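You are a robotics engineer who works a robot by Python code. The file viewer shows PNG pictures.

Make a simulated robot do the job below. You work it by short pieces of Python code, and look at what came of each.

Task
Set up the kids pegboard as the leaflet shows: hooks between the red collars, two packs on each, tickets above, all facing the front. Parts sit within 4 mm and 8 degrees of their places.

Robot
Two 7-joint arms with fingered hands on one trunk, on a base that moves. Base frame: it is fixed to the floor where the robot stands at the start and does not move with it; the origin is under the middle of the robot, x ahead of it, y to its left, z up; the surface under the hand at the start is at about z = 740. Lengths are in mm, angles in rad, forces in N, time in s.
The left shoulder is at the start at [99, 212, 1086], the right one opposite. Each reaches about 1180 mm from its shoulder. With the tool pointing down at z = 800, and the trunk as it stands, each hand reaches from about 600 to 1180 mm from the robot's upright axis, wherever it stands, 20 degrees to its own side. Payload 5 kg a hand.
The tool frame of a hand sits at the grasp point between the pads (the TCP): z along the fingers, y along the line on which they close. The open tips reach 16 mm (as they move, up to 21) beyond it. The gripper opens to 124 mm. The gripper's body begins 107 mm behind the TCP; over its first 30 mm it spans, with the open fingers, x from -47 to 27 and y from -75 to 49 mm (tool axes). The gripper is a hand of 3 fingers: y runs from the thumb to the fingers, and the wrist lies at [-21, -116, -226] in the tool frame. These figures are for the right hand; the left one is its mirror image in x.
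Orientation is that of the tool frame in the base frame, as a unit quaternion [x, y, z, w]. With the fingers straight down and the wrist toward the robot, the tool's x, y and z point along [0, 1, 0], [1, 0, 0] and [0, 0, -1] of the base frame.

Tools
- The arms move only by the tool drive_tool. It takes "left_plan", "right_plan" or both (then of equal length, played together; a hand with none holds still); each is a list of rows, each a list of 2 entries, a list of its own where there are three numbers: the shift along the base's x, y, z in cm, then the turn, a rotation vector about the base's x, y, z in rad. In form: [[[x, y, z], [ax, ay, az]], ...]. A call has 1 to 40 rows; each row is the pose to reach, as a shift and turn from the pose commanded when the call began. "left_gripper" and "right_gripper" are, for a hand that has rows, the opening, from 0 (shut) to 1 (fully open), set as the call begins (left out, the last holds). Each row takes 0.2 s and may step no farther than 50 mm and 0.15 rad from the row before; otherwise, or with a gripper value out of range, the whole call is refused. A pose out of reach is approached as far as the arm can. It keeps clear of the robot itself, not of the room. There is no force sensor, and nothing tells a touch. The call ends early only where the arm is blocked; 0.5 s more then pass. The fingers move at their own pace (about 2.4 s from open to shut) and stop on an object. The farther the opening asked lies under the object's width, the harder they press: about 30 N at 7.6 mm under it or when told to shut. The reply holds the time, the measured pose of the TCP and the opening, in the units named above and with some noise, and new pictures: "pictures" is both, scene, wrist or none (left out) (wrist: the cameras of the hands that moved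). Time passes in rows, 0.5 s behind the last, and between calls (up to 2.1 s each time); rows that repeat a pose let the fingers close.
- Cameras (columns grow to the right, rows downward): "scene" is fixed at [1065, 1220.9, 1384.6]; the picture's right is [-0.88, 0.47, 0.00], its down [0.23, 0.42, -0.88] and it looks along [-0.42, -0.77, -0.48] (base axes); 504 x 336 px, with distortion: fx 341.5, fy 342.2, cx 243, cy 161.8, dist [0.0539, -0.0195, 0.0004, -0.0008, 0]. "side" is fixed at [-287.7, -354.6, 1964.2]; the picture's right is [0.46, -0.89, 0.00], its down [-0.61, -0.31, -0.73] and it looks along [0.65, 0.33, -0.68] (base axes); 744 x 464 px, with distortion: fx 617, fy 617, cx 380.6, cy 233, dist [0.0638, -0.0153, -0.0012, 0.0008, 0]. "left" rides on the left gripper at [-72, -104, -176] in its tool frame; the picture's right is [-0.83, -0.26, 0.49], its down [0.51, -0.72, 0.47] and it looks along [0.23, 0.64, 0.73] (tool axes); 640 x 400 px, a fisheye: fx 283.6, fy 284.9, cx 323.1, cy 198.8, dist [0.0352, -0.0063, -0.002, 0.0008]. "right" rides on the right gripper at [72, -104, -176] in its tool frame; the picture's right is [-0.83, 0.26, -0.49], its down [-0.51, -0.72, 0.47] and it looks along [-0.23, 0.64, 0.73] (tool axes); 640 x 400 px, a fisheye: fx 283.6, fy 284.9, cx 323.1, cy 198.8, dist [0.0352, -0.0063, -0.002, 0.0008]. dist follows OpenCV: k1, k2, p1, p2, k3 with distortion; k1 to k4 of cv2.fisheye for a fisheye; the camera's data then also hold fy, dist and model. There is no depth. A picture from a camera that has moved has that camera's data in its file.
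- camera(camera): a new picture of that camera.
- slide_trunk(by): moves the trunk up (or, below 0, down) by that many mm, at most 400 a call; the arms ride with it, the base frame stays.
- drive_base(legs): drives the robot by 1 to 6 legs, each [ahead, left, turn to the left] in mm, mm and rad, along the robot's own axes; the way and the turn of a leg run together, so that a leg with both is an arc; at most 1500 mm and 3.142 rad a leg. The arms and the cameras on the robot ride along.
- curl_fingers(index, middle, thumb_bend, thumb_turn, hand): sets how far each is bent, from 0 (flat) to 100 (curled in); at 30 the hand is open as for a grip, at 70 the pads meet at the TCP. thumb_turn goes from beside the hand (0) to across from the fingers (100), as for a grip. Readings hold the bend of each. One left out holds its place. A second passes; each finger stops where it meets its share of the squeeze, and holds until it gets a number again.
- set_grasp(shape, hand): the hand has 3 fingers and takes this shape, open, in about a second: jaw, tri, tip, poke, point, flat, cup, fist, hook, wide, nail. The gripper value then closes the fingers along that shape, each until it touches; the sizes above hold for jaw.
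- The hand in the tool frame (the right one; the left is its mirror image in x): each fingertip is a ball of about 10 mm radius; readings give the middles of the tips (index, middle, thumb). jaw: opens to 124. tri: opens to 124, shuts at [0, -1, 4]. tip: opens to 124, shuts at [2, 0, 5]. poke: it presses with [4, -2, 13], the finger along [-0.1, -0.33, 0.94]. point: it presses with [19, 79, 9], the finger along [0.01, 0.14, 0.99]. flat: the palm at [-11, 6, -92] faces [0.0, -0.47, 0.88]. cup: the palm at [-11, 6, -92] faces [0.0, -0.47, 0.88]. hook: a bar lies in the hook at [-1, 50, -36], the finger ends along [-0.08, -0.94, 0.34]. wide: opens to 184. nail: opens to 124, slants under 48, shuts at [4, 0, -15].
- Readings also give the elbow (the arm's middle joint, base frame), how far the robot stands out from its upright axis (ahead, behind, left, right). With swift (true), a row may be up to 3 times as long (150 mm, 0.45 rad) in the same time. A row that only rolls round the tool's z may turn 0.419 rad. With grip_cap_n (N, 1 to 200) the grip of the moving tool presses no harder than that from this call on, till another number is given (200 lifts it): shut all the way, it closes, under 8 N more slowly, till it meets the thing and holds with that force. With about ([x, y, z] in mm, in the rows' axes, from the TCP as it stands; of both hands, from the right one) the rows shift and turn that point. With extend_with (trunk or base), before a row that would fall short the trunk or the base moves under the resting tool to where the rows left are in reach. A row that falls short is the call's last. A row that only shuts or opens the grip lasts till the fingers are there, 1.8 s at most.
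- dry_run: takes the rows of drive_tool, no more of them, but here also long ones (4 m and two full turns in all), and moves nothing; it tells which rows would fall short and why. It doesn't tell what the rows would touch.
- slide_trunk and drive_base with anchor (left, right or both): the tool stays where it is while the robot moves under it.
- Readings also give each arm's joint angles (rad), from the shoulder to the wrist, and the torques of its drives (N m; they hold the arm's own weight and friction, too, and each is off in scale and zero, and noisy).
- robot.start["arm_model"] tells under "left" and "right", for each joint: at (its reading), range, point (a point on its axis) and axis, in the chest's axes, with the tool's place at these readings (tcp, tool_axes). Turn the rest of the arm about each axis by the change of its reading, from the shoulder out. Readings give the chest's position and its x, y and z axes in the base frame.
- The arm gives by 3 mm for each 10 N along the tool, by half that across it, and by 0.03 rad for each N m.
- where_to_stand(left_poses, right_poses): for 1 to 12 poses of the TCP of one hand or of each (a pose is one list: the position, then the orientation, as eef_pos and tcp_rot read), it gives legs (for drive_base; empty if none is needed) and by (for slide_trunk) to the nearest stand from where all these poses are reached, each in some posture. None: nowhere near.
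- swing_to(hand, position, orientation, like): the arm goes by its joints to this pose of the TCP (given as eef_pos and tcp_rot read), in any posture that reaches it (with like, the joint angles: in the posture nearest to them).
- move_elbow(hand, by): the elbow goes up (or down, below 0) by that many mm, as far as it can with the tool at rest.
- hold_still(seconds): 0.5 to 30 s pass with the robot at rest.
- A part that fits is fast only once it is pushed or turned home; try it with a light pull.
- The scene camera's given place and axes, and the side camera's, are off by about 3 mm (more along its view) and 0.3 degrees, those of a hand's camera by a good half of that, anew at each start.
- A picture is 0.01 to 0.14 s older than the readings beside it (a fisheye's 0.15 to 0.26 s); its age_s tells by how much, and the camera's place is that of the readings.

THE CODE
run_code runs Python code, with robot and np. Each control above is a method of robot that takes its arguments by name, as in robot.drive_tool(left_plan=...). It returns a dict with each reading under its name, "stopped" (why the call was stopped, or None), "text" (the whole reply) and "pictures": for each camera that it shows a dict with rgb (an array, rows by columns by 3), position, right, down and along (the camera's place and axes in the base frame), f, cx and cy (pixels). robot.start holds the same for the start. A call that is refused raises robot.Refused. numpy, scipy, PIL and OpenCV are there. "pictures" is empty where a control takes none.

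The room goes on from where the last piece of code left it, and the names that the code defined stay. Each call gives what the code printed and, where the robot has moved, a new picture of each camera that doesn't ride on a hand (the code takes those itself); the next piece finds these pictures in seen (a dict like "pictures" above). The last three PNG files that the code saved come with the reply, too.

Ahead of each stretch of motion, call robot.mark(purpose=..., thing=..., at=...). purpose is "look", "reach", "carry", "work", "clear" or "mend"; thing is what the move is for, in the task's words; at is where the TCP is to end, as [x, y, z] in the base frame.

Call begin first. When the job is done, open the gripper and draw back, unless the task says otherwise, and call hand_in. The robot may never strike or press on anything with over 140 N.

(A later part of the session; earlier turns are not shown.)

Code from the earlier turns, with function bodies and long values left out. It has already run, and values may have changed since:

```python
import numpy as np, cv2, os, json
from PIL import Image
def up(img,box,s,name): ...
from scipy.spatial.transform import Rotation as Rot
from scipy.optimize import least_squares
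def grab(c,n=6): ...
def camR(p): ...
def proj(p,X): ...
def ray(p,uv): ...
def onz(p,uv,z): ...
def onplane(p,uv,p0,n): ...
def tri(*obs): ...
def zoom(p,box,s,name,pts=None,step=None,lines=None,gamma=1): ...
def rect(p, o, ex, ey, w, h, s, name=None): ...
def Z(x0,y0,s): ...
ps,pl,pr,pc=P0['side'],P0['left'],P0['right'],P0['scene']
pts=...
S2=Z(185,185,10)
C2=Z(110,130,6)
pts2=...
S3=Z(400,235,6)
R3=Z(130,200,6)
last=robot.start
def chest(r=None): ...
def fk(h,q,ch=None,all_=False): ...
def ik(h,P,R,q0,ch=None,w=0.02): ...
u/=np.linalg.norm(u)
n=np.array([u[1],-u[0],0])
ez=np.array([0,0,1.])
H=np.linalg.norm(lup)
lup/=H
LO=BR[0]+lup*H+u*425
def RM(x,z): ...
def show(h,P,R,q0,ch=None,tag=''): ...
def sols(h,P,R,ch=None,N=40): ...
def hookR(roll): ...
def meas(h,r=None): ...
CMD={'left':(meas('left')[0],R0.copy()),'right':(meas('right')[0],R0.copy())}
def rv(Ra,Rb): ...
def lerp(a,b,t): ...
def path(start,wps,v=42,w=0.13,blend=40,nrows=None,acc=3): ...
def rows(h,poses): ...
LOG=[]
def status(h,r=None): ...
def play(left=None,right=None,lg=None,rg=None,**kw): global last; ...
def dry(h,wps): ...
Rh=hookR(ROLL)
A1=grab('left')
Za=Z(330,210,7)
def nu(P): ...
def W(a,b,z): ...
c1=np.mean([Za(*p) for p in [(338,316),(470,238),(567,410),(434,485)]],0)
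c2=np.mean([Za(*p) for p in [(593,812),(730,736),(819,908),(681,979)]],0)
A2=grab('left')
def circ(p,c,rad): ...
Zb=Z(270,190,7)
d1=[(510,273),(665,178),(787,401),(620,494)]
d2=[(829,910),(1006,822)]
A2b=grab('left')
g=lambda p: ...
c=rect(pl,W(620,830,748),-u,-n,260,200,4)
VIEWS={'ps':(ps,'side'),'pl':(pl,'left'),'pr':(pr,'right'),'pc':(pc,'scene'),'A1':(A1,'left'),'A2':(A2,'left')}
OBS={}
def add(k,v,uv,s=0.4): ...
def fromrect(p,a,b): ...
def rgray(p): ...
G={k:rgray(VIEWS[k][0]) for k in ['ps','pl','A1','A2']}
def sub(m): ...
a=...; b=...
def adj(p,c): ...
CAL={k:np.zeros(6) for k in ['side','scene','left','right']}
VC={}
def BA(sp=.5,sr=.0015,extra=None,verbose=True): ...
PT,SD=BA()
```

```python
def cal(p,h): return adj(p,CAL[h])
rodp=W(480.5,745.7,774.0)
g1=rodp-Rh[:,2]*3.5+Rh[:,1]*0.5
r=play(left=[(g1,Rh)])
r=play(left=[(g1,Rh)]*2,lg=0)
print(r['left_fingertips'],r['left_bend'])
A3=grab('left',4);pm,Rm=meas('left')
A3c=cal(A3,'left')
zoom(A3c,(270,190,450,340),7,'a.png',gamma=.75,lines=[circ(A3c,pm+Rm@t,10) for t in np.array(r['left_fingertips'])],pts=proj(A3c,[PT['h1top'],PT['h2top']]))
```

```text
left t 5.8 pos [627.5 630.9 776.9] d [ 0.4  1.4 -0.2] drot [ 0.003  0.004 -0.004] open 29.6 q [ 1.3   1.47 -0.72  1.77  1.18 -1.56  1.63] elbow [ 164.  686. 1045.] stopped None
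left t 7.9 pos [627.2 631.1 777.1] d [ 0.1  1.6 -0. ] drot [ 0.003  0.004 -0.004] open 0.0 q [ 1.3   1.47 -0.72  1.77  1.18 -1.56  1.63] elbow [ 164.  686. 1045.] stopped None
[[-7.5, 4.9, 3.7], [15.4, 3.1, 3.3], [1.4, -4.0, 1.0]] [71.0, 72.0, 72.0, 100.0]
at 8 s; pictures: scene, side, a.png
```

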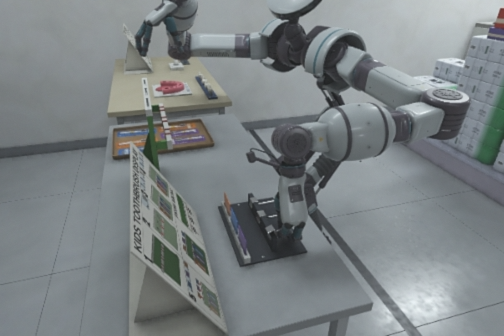

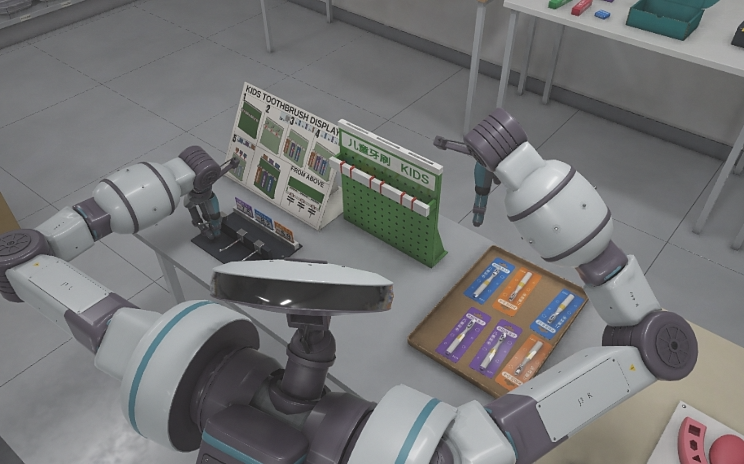

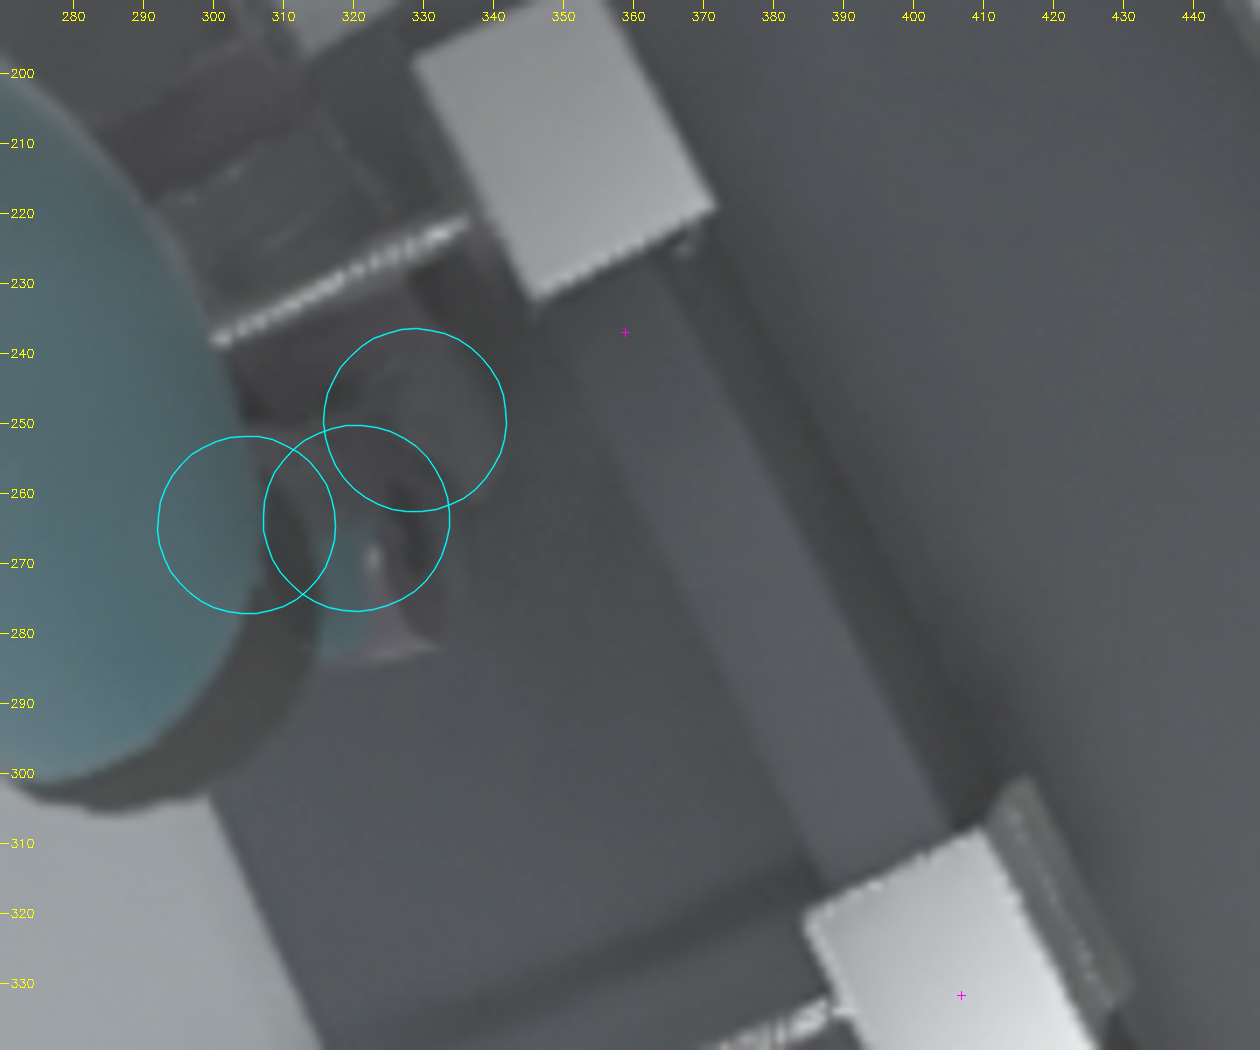

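```python
B_sc=grab('scene',8);B_sd=grab('side',8)
zoom(B_sc,(250,180,330,260),14,'a.png',gamma=.7)
zoom(B_sd,(180,185,260,255),14,'b.png',gamma=.7)
zoom(A3c,(250,150,400,310),7,'c.png',gamma=.6)
print(last['text'])
```

```text
time: 7.9
left_eef_pos: [627.2, 631.1, 777.1]
left_tcp_rot: [0.106, 0.979, -0.172, -0.021]
left_opening: 0.0
left_shape: jaw
left_bend: [71.0, 72.0, 72.0, 100.0]
left_fingertips: [[-7.5, 4.9, 3.7], [15.4, 3.1, 3.3], [1.4, -4.0, 1.0]]
left_joint angles: [1.3, 1.468, -0.723, 1.77, 1.183, -1.557, 1.63]
left_joint torques: [21.48, 31.09, 19.89, 4.78, -0.62, 0.44, 0.15]
left_elbow: [163.9, 685.9, 1045.2]
right_eef_pos: [696.9, -107.3, 1128.2]
right_tcp_rot: [0.706, 0.708, -0.001, 0.001]
right_opening: 123.7
right_shape: jaw
right_bend: [30.0, 30.0, 30.0, 97.0]
right_fingertips: [[9.4, 71.2, 3.8], [-15.5, 72.2, 5.0], [0.1, -71.9, 2.1]]
right_joint angles: [2.124, 0.621, -0.831, 2.004, 1.117, -2.011, 1.061]
right_joint torques: [27.54, 1.17, 12.08, -0.19, -0.07, 0.0, -0.04]
right_elbow: [504.2, -467.7, 1078.7]
left joints allow a turn about the tool's z of: [3.316, -1.92]
trunk travel left (down, up): [-275.0, 288.0]
robot x, y, heading: [-2.4, -1.5, -0.002]
stands out: [792.0, 297.0, 761.0, 561.0]
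chest position: [83.2, -0.3, 1098.0]
chest axes: [[0.8072, 0.0, -0.5903], [0.0, 1.0, 0.0], [0.5903, 0.0, 0.8072]]
at 8 s; pictures: a.png, b.png, c.png
```

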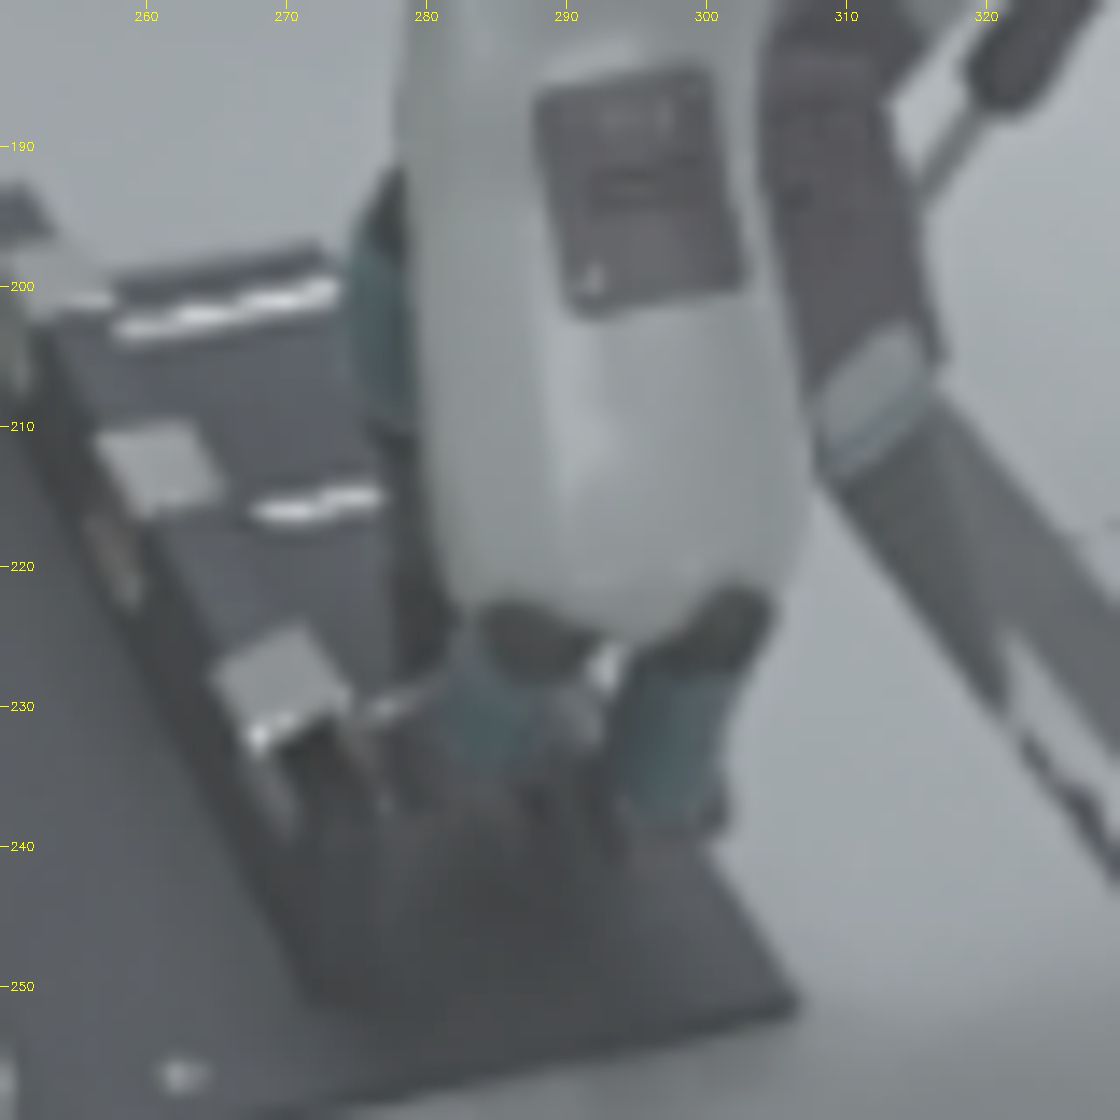

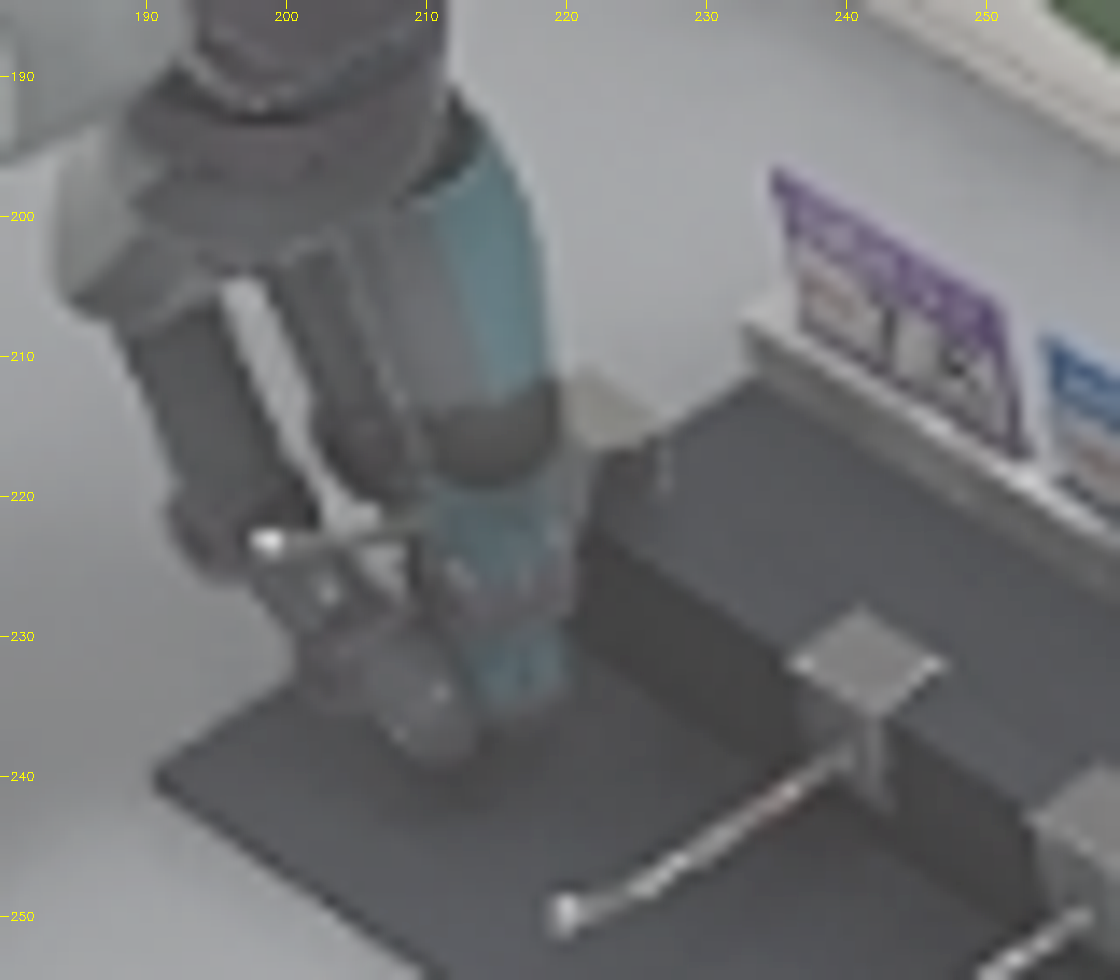

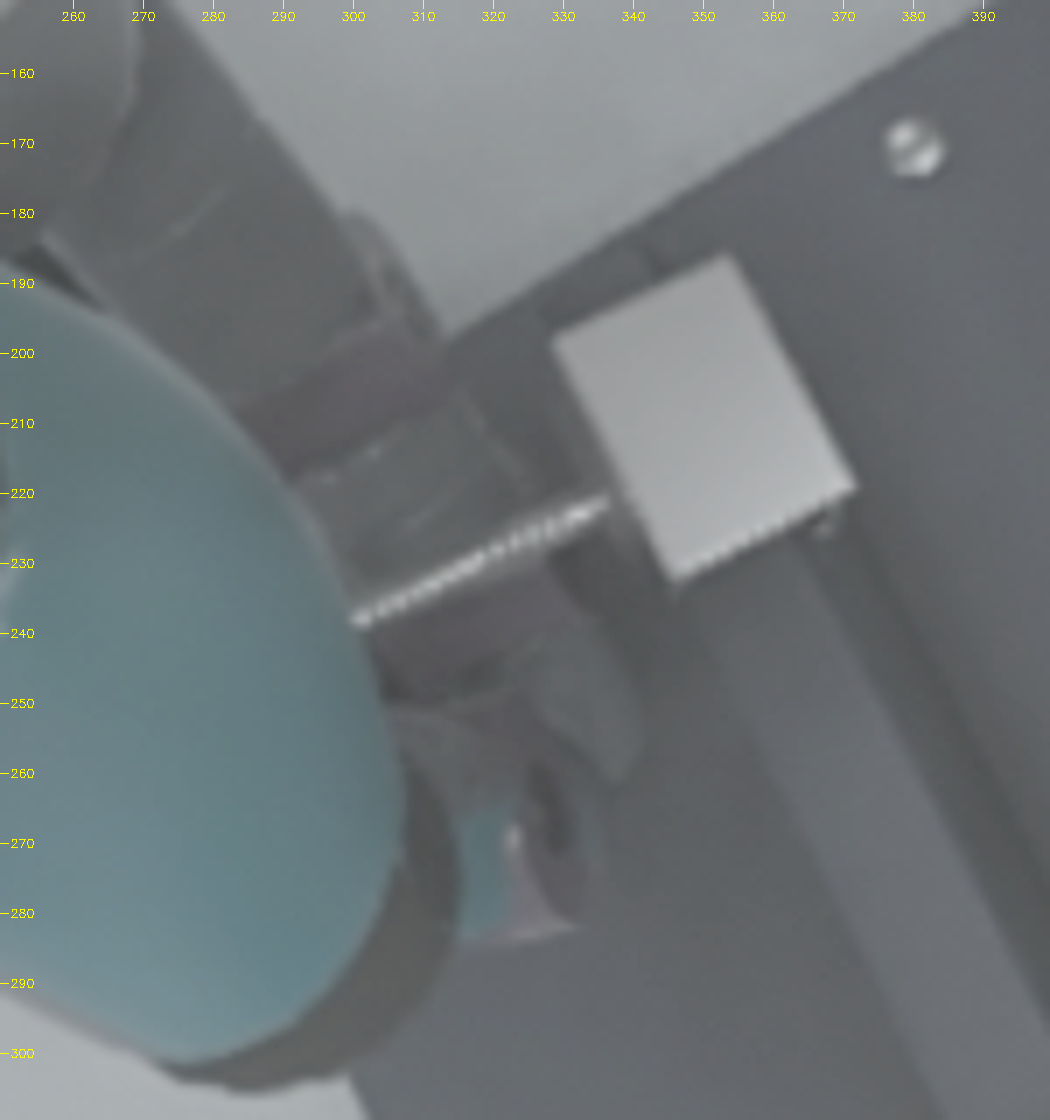

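```python
HK=dict(FL=(-9.3,12.3,0),BL=(9.3,12.3,0),BR=(9.3,-12.3,0),FR=(-9.3,-12.3,0),tip=(-79,0,-10.8),root=(-9.3,0,-17.7),bend=(-65,0,-17.7))
Bf=np.c_[n,u,ez]
def fitpose(obs,lines,P0_,R0_,prior=None):
    # obs: (view,modelpoint,uv,sigma); lines: (view,modelA,modelB,uv,sigma)
    def pose(x): return P0_+x[:3],Rot.from_rotvec(x[3:]).as_matrix()@R0_
    def f(x):
        P,R=pose(x);r=[(proj(p,P+R@np.array(m,float))[0]-uv)/s for p,m,uv,s in obs]
        for p,a,b,uv,s in lines:
            A=P+R@np.array(a,float)-p['position'];B=P+R@np.array(b,float)-p['position'];N=np.cross(A,B);N/=np.linalg.norm(N)
            r.append([N@ray(p,uv)*p['f']/s])
        if prior is not None: r.append(x/np.array(prior))
        return np.concatenate(r)
    s=least_squares(f,np.zeros(6),x_scale=[1,1,1,.01,.01,.01]);P,R=pose(s.x)
    try: sd=np.sqrt(np.diag(np.linalg.inv(s.jac.T@s.jac)))
    except: sd=np.zeros(6)
    return P,R,s.fun,sd
Zd=Z(250,150,7);Ze=Z(180,185,14);Zf=Z(250,180,14)
sdc=cal(B_sd,'side');scc=cal(B_sc,'scene')
obs=[(A3c,HK[k],Zd(*p),.5) for k,p in dict(FL=(550,342),BL=(728,252),BR=(858,486),FR=(673,581)).items()]+[(sdc,HK['tip'],Ze(268,541),.4),(scc,(0,0,0),Zf(281,683),.4)]
P,R,res,sd=fitpose(obs,[(A3c,HK['root'],HK['bend'],Zd(*p),.7) for p in[(355,624),(608,506)]],PT['h1top'],Bf)
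print(nu(P),np.degrees(Rot.from_matrix(Bf.T@R).as_rotvec()).round(1),res.round(1),sd.round(2))
for k,m in list(HK.items())+[('rear leg end',(8,0,-22)),('front leg end',(-8,0,-24))]:
    X=P+R@np.array(m);print(k,nu(X),(Rm.T@(X-pm)).round(1))
```

```text
[523.2 761.5 806.3] [ 4.7 21.4  0.9] [-0.1 -0.2  0.1  0.9 -0.2 -0.   0.5 -0.6 -0.5  0.2  0.1 -0.7  0.4 -0.7] [0.19 0.31 0.89 0.03 0.02 0.01]
FL [514.5 773.5 810.7] [-34.   11.6 -40.2]
BL [531.8 774.  804. ] [-51.3  14.5 -34.1]
BR [531.8 749.5 801.9] [-51.4  -7.8 -23.8]
FR [514.5 748.9 808.7] [-34.1 -10.7 -29.9]
tip [445.7 759.9 825.1] [ 34.9  -6.2 -48.6]
root [508.1 762.6 793.3] [-27.6   7.3 -20. ]
bend [456.2 760.9 813.6] [ 24.3  -1.4 -38.2]
rear leg end [522.6 763.4 783. ] [-42.2  11.7 -10.7]
front leg end [507.  763.1 787. ] [-26.5   9.9 -14.3]
at 8 s; pictures: none, as the robot has not moved
```

```python
Phk,Rhk=P,R
Rrel=Bf.T@Rh
Rn=Rot.from_rotvec(u*np.radians(21.4)).as_matrix()@Rh
print(Rn[:,0],-Rhk[:,0])
rodp=Phk+Rhk@np.array([-9.3-27,0,-17.7])
g1b=rodp-Rn[:,2]*5.0+Rn[:,1]*0.5
robot.mark(purpose='mend',thing='hook',at=g1b.round().tolist())
pp=path(CMD['left'],[(g1b,Rn)],v=10,w=.09)
for p_,R_ in pp: print((R_.T@(rodp-p_)).round(1),(R_.T@(Phk+Rhk@np.array(HK['FL'])-p_)).round(1))
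dry('left',[(g1b,Rn)])
```

```text
[-0.9101947   0.19598607  0.36487678] [-0.91630835  0.16597745  0.36445917]
[ -1.5   4.2 -26.9] [-32.8  12.3 -38.9]
[  0.1   3.4 -21.9] [-30.8  10.9 -35.5]
[  1.5   2.3 -14.2] [-28.4   9.  -30.1]
[ 1.7  1.2 -6.4] [-27.    7.  -24.7]
[ 1.2  0.4 -0.7] [-26.6   5.6 -20.6]
[ 0.5 -0.2  3.1] [-26.6   4.6 -17.8]
[ 0.  -0.5  5. ] [-26.6   4.1 -16.5]
every row is in reach
left fingertips at the last pose, as now bent (base frame): [[639.0, 648.0, 799.0], [619.0, 651.0, 809.0], [632.0, 642.0, 808.0]]
at 8 s; pictures: scene, side
```

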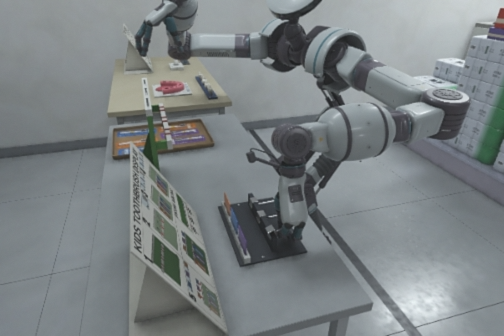

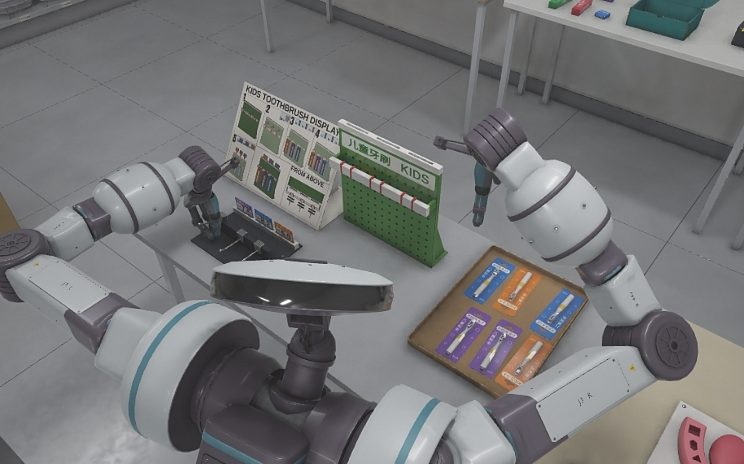

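```python
r=play(left=[CMD['left']]*2,lg=0.17,grip_cap_n=5)
print(r['left_fingertips'],r['left_bend'])
A4=cal(grab('left',4),'left');pm,Rm=meas('left')
zoom(A4,(250,150,430,330),6,'a.png',gamma=.65,lines=[circ(A4,pm+Rm@t,10) for t in np.array(r['left_fingertips'])])
```

```text
left t 9.3 pos [627.2 631.1 777.2] d [0.1 1.6 0.1] drot [ 0.003  0.004 -0.004] open 19.2 q [ 1.3   1.47 -0.72  1.77  1.18 -1.56  1.63] elbow [ 164.  686. 1045.] stopped None
[[-9.5, 19.9, 4.4], [16.0, 19.6, 5.2], [0.1, -21.4, 4.1]] [63.0, 63.0, 64.0, 100.0]
at 9 s; pictures: scene, side, a.png
```

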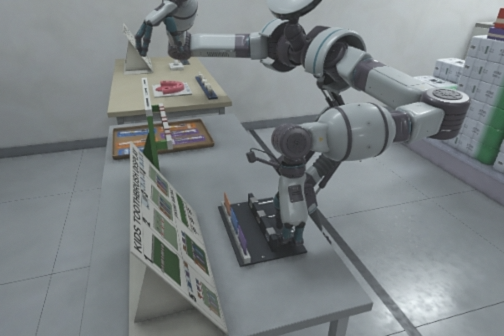

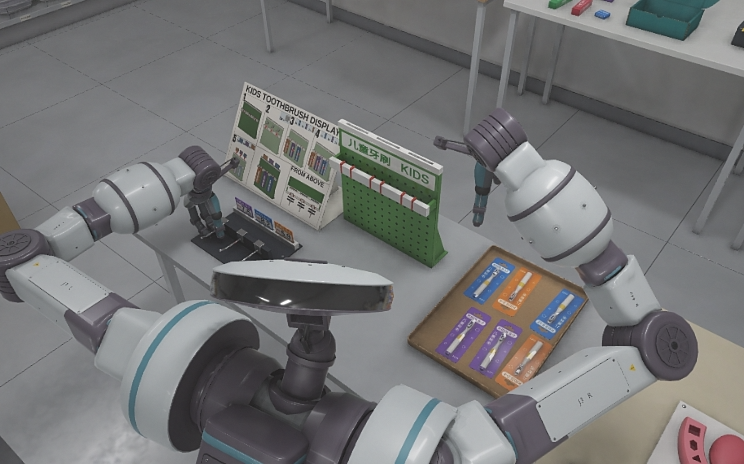

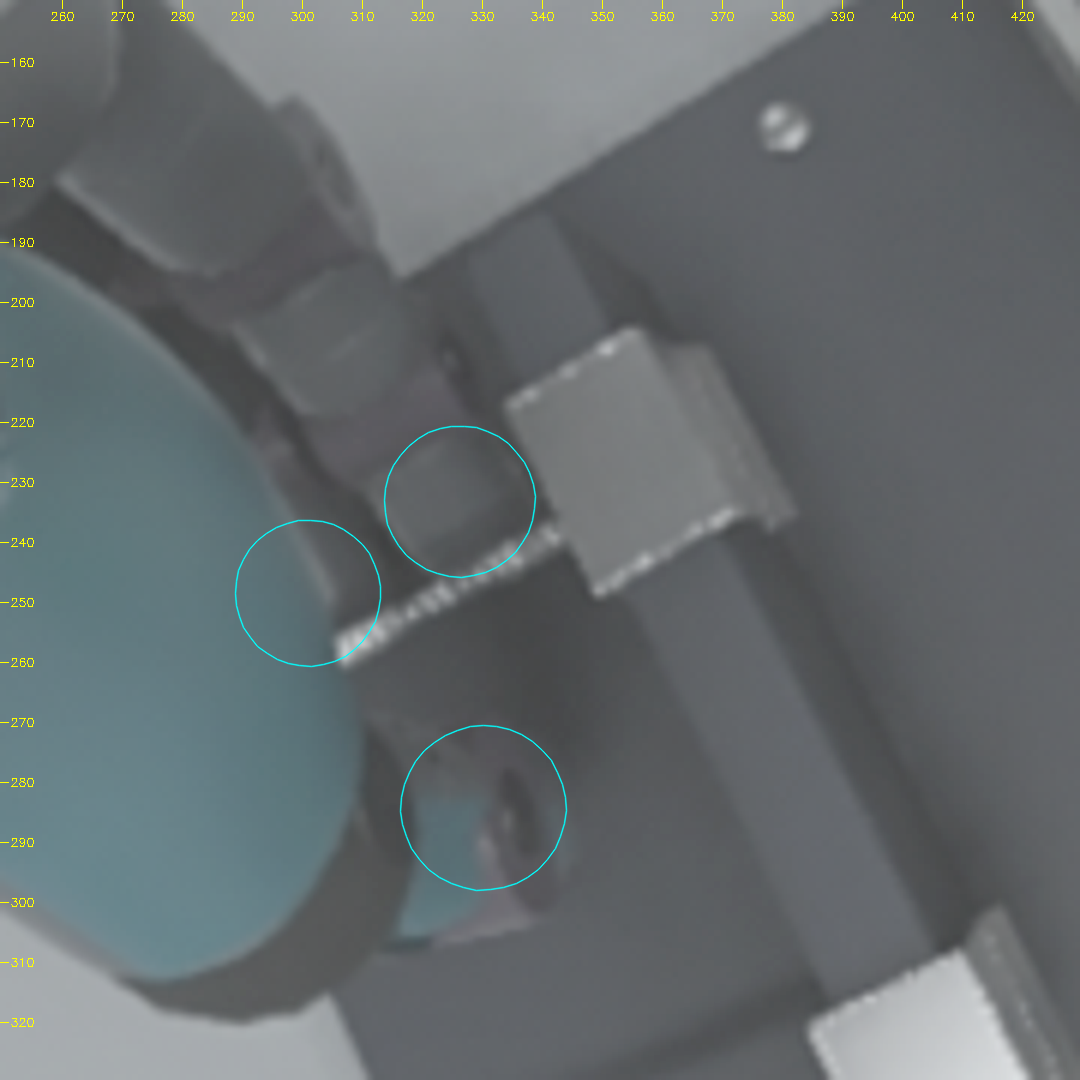

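```python
Zg=Z(250,150,6)
cs=dict(FL=(503,403),BL=(636,324),BR=(745,513),FR=(596,600))
print([nu(onz(A4,Zg(*p),791.6)) for p in cs.values()])
print([nu(onz(A4,Zg(*p),791.6)) for p in [(808,1029),(961,946)]],nu(PT['h2top']))
print([nu(onz(A4,Zg(*p),773.8)) for p in [(342,652),(450,594),(555,538)]])
print(nu(pm),nu(CMD['left'][0]))
sd4=cal(grab('side',6),'side');sc4=cal(grab('scene',6),'scene')
zoom(sd4,(180,195,250,255),14,'a.png',gamma=.6,lines=[circ(sd4,pm+Rm@t,10) for t in np.array(last['left_fingertips'])])
zoom(sc4,(250,200,320,260),14,'b.png',gamma=.6,lines=[circ(sc4,pm+Rm@t,10) for t in np.array(last['left_fingertips'])])
```

```text
[array([507.5, 767. , 791.6]), array([525.6, 766.9, 791.6]), array([526.5, 741.8, 791.6]), array([507. , 741.4, 791.6])]
[array([507. , 688.4, 791.6]), array([525.8, 689.3, 791.6])] [517.2 675.8 791.8]
[array([468.8, 754.3, 773.8]), array([485.7, 754.1, 773.8]), array([501.3, 753.8, 773.8])]
[480.3 749.  777.2] [480.5 747.4 777.1]
at 9 s; pictures: a.png, b.png
```

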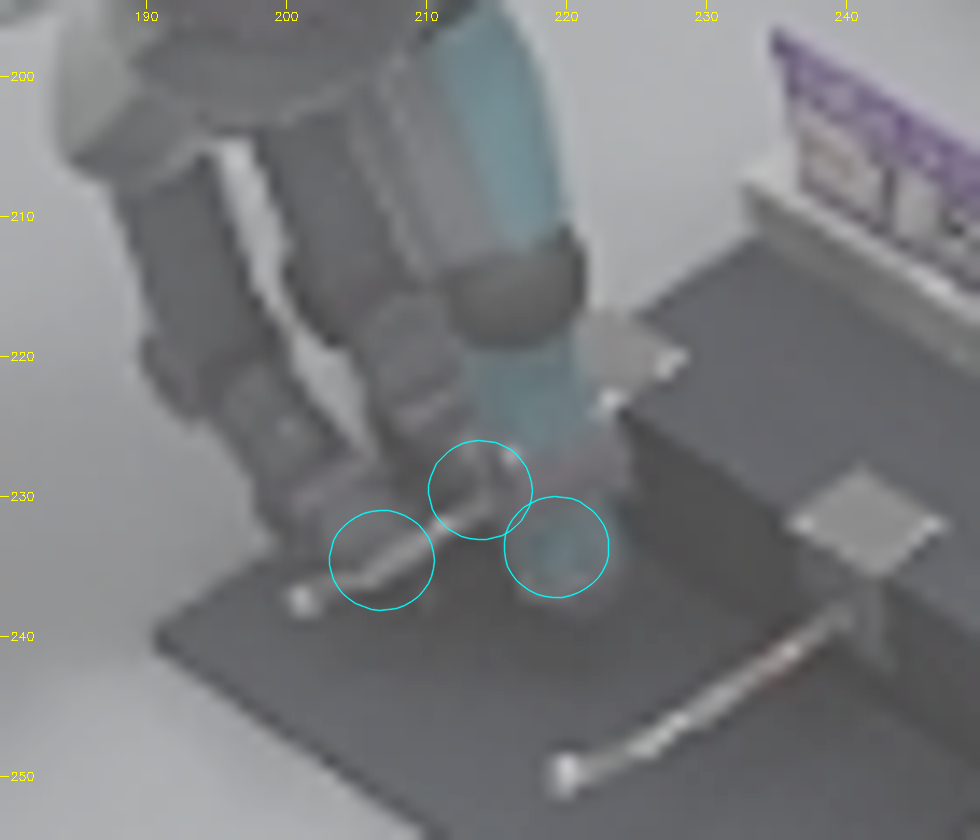

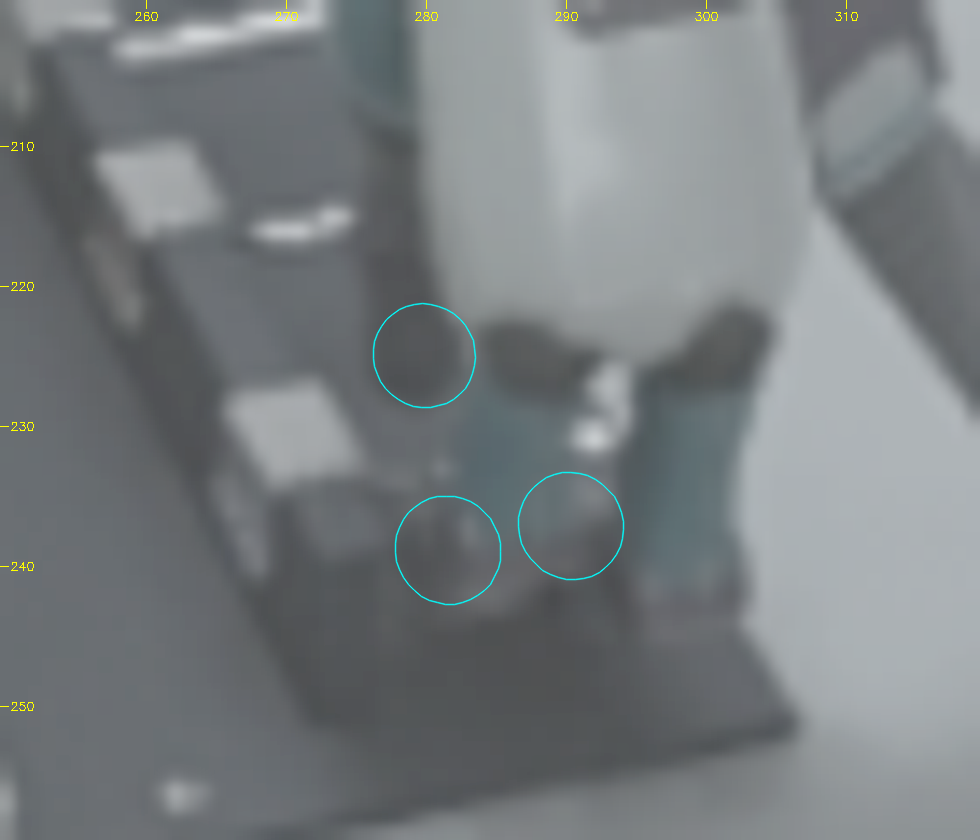

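```python
rodp=W(480.5,754.2,773.8)
g1=rodp-Rh[:,2]*5.5+Rh[:,1]*0.5-u*0.7
robot.mark(purpose='reach',thing='hook',at=g1.round().tolist())
r=play(left=path(CMD['left'],[(g1,Rh)],nrows=2))
pm,Rm=meas('left');print('rod in tool',(Rm.T@(rodp-pm)).round(1))
r=play(left=[(g1,Rh)]*2,lg=0,grip_cap_n=5)
print(r['left_fingertips'],r['left_bend'])
A5=cal(grab('left',4),'left');pm,Rm=meas('left')
zoom(A5,(250,150,430,330),6,'a.png',gamma=.65,lines=[circ(A5,pm+Rm@t,10) for t in np.array(r['left_fingertips'])],pts=proj(A5,[W(516.7,754.2,791.6),PT['h2top']]))
```

```text
left t 10.0 pos [628.5 637.6 779.5] d [-0.3 -0.2  0.7] drot [ 0.003  0.004 -0.004] open 19.2 q [ 1.3   1.47 -0.72  1.75  1.19 -1.56  1.61] elbow [ 164.  686. 1045.] stopped None
rod in tool [-0.3  0.6  5.8]
left t 11.6 pos [628.4 637.4 779.4] d [-0.4 -0.4  0.6] drot [ 0.003  0.004 -0.004] open 0.1 q [ 1.3   1.47 -0.72  1.75  1.19 -1.56  1.61] elbow [ 164.  686. 1045.] stopped None
[[-8.7, 10.3, 5.8], [15.2, 9.1, 4.8], [0.7, -10.9, 4.0]] [70.0, 70.0, 70.0, 100.0]
at 12 s; pictures: scene, side, a.png
```

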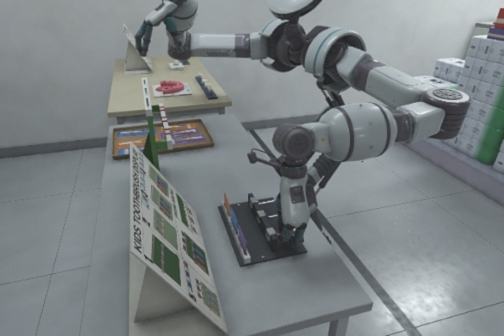

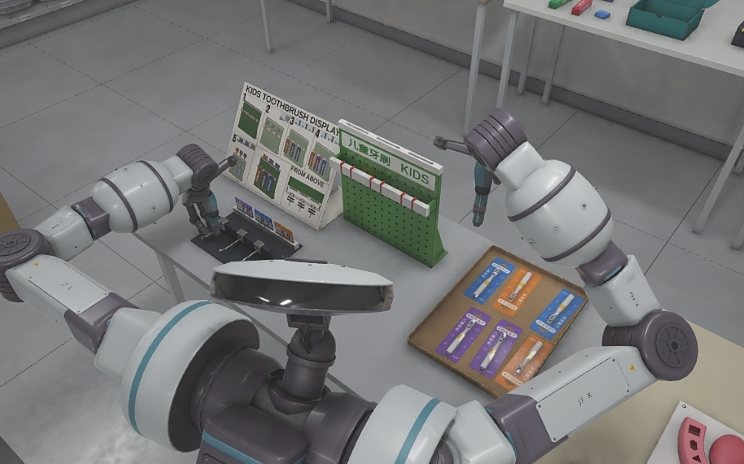

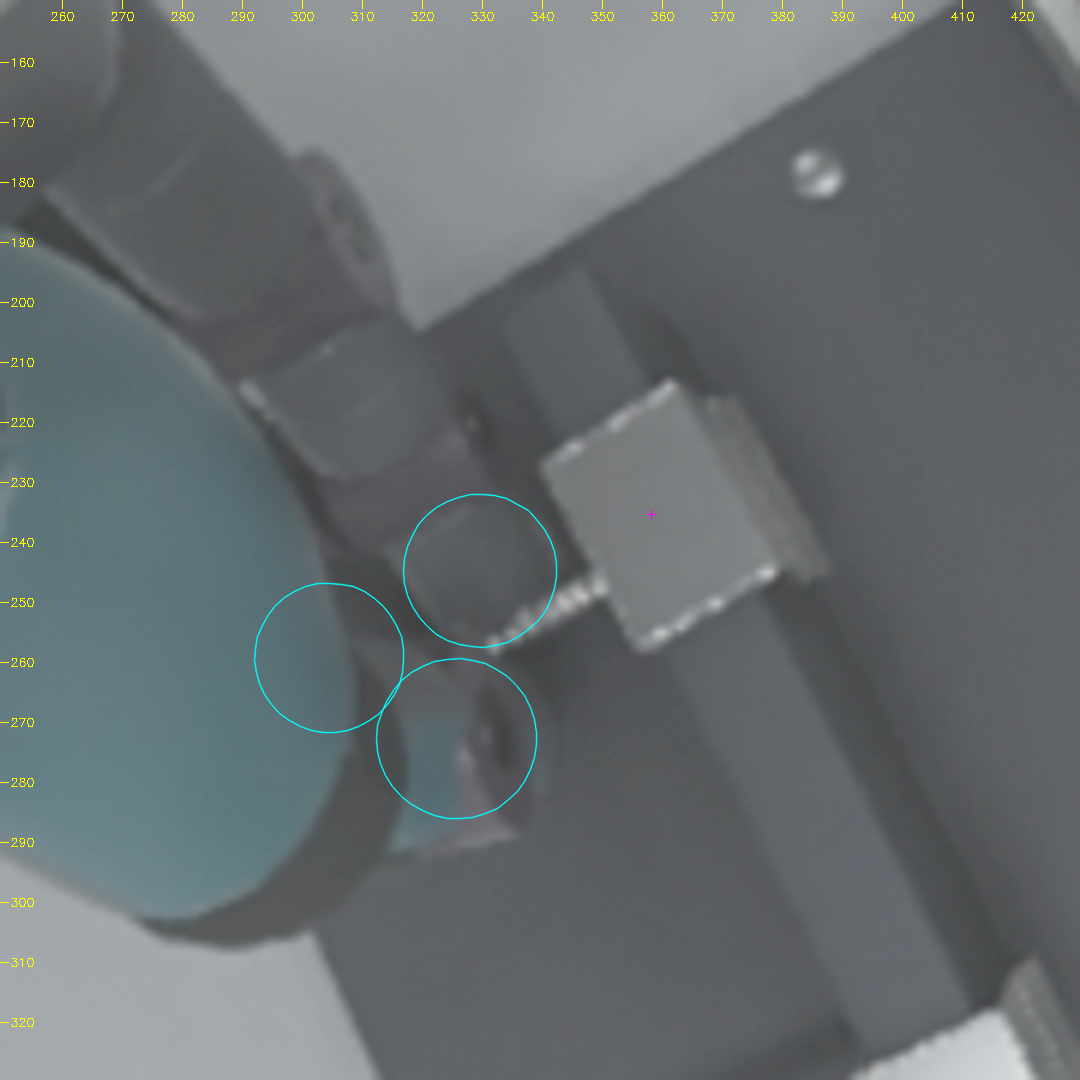

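```python
robot.mark(purpose='carry',thing='hook',at=W(705,277,972).round().tolist())
r=play(left=path(CMD['left'],[(g1+ez*14,Rh)],nrows=3))
print(r['left_fingertips'],r['left_bend'])
A6=cal(grab('left',4),'left');pm,Rm=meas('left')
zoom(A6,(250,150,430,330),6,'a.png',gamma=.65,lines=[circ(A6,pm+Rm@t,10) for t in np.array(r['left_fingertips'])],pts=proj(A6,[W(516.7,754.2,791.6),W(516.7,754.2,805.6),PT['h2top']]))
```

```text
left t 12.7 pos [628.4 639.4 793.5] d [-0.4  1.6  0.7] drot [ 0.003  0.004 -0.004] open 0.0 q [ 1.31  1.48 -0.7   1.76  1.2  -1.58  1.6 ] elbow [ 165.  685. 1049.] stopped None
[[-7.3, 9.5, 5.2], [15.3, 6.4, 4.5], [-0.3, -7.1, 2.8]] [70.0, 71.0, 71.0, 100.0]
at 13 s; pictures: scene, side, a.png
```

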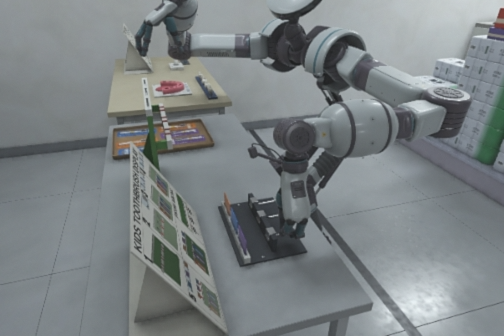

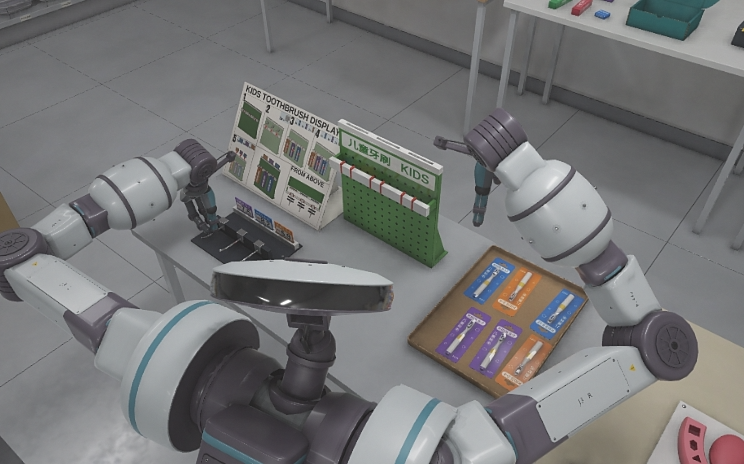

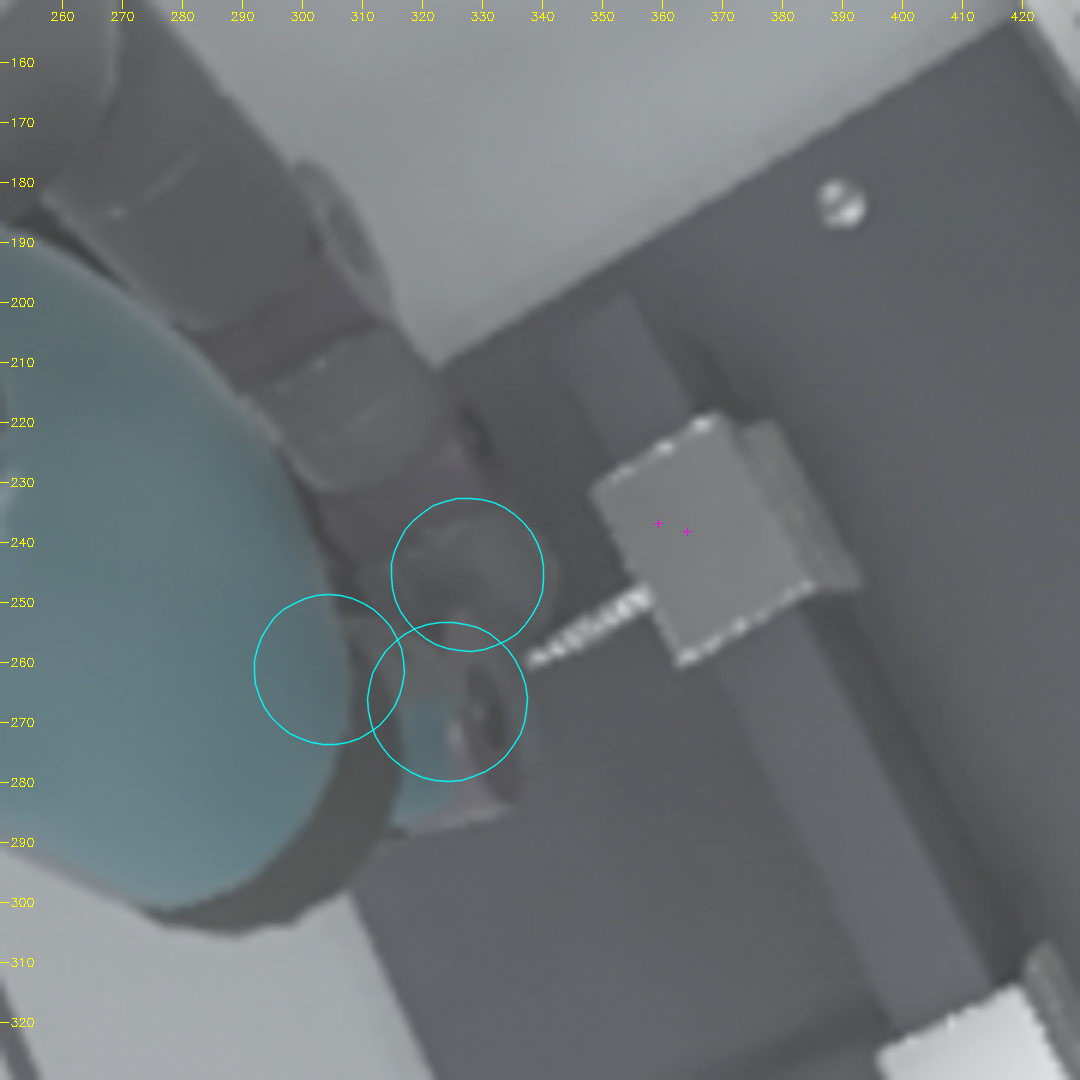

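```python
g8=lambda p:cv2.cvtColor(p['rgb'],cv2.COLOR_RGB2GRAY)
mask=np.full((400,640),255,np.uint8)
cv2.fillPoly(mask,[np.array([(0,150),(250,100),(340,170),(405,200),(405,275),(360,330),(200,400),(0,400)])],0)
mask[cv2.dilate((g8(A2)<8).astype(np.uint8),np.ones((25,25)))>0]=0
f0=cv2.goodFeaturesToTrack(g8(A2),150,0.02,8,mask=mask)
views={'A1':cal(A1,'left'),'A2':cal(A2,'left'),'A3':A3c,'A4':A4,'A5':A5,'A6':A6}
TRK={}
for k,p in views.items():
    f1,st,er=cv2.calcOpticalFlowPyrLK(g8(A2),g8(p),f0,None,winSize=(15,15),maxLevel=4)
    fb,st2,_=cv2.calcOpticalFlowPyrLK(g8(p),g8(A2),f1,None,winSize=(15,15),maxLevel=4)
    ok=(st[:,0]>0)&(np.linalg.norm(fb-f0,axis=2)[:,0]<.4);TRK[k]=(f1[:,0],ok);print(k,ok.sum())
# depth from known planes
lp=np.array([PT[k] for k in PT if k.startswith('lf')]);lc=lp.mean(0);ln=np.cross(u,lup)
Xs=[];idx=[]
for i,(a,b) in enumerate(f0[:,0]):
    p=views['A2'];X=onplane(p,(a,b),lc,ln)
    if a>430 and X[2]>750 and X[2]<1000 and X@u<965: pass
    elif a<270 and b<150: X=onz(p,(a,b),300)
    elif 370<a<440 and 290<b<360: X=onz(p,(a,b),790)
    elif np.hypot(a-384,b-173)<8: X=onz(p,(a,b),746)
    elif 420<a<590 and b>110: X=onz(p,(a,b),785)
    else: continue
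    Xs.append(X);idx.append(i)
Xs=np.array(Xs);idx=np.array(idx)
for k in ['A3','A4','A5','A6']:
    f1,ok=TRK[k];m=ok[idx];p=views[k]
    s=least_squares(lambda c:(proj(adj(p,c),Xs[m])-f1[idx][m]).ravel(),np.zeros(6),loss='soft_l1',f_scale=.3,x_scale=[1,1,1,.003,.003,.003])
    q=adj(p,s.x);Rc=camR(q).T@camR(p)
    tcp=p['position']+Rh@np.array([72,104,176.]);tcp2=q['position']+Rc@(tcp-p['position'])
    print(k,m.sum(),'true-read at TCP (n,u,z) rel. A2',nu(tcp2-tcp),'rot',(Bf.T@Rot.from_matrix(Rc).as_rotvec()*1000).round(1),'res',np.median(abs(s.fun)).round(2))
for r in LOG: print(r['time'],nu(r['left_eef_pos']),r['left_joint angles'],r['left_joint torques'])
```

```text
A1 47
A2 123
A3 110
A4 113
A5 101
A6 107
A3 102 true-read at TCP (n,u,z) rel. A2 [ 1.6 -1.   0.7] rot [-1.1 -0.8 -0.6] res 0.09
A4 104 true-read at TCP (n,u,z) rel. A2 [ 1.6 -1.   0.5] rot [-0.8 -1.7 -0.3] res 0.09
A5 96 true-read at TCP (n,u,z) rel. A2 [ 0.9 -0.1 -1. ] rot [ 1.1 -3.6  1.8] res 0.1
A6 104 true-read at TCP (n,u,z) rel. A2 [-0.1 -0.6 -0.5] rot [ 2.8 -4.7  1.4] res 0.17
3.5 [474.2 770.7 840.8] [1.381, 1.491, -0.684, 1.737, 1.223, -1.648, 1.55] [21.8, 28.45, 20.85, 4.49, -0.66, 0.33, 0.04]
5.2 [479.4 747.6 781.1] [1.306, 1.475, -0.719, 1.773, 1.19, -1.562, 1.627] [21.87, 31.55, 20.8, 3.92, -0.75, 0.29, 0.15]
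5.8 [480.6 748.9 776.9] [1.302, 1.468, -0.723, 1.77, 1.185, -1.557, 1.628] [20.79, 30.7, 19.78, 4.95, -0.7, 0.29, 0.17]
7.9 [480.3 749.  777.1] [1.3, 1.468, -0.723, 1.77, 1.183, -1.557, 1.63] [21.48, 31.09, 19.89, 4.78, -0.62, 0.44, 0.15]
9.3 [480.3 749.  777.2] [1.302, 1.468, -0.723, 1.77, 1.183, -1.557, 1.63] [21.05, 30.61, 19.99, 4.13, -0.49, 0.27, 0.02]
10.0 [480.2 755.6 779.5] [1.302, 1.47, -0.717, 1.754, 1.187, -1.555, 1.611] [21.09, 30.32, 19.96, 4.13, -0.72, 0.37, 0.11]
11.6 [480.1 755.4 779.4] [1.302, 1.47, -0.717, 1.754, 1.187, -1.555, 1.611] [20.27, 30.62, 20.21, 4.48, -0.59, 0.48, 0.15]
12.7 [479.7 757.4 793.5] [1.314, 1.475, -0.703, 1.756, 1.196, -1.578, 1.602] [21.63, 30.07, 19.42, 3.9, -0.59, 0.29, 0.01]
at 13 s; pictures: none, as the robot has not moved
```

```python
def saddle_pred(p,c): return [proj(p,[c+W(a,b,0) for a,b in [(-9.3,12.4),(9.3,12.4),(9.3,-12.4),(-9.3,-12.4),(-9.3,12.4)]])]
print([nu(onz(A6,Zg(*p),791.6)) for p in [(588,489),(716,410),(820,587),(680,667)]])
rodp=W(483,753.6,773.8)
g1=rodp-Rh[:,2]*5.3+Rh[:,1]*0.5-u*1.3-ez*0.6
robot.mark(purpose='mend',thing='hook',at=g1.round().tolist())
c0=CMD['left']
r=play(left=[c0,c0]+path(c0,[(g1-ez*4,Rh)],nrows=3)+[(g1,Rh)],lg=0.16)
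pm,Rm=meas('left');print('rod in tool',(Rm.T@(rodp-pm)).round(1))
A7=cal(grab('left',4),'left')
zoom(A7,(270,170,410,310),7,'a.png',gamma=.65,lines=[circ(A7,pm+Rm@t,10) for t in np.array(r['left_fingertips'])]+saddle_pred(A7,W(516.7,754.2,791.6)))
```

```text
[array([508. , 764.9, 791.6]), array([526.8, 765.5, 791.6]), array([527.8, 740.4, 791.6]), array([508.3, 740. , 791.6])]
left t 14.9 pos [630.7 638.1 778.2] d [-0.3  2.1  0.2] drot [ 0.002  0.003 -0.002] open 20.1 q [ 1.3   1.46 -0.71  1.75  1.18 -1.56  1.61] elbow [ 168.  684. 1043.] stopped None
rod in tool [-0.8 -1.3  5.1]
at 15 s; pictures: scene, side, a.png
```

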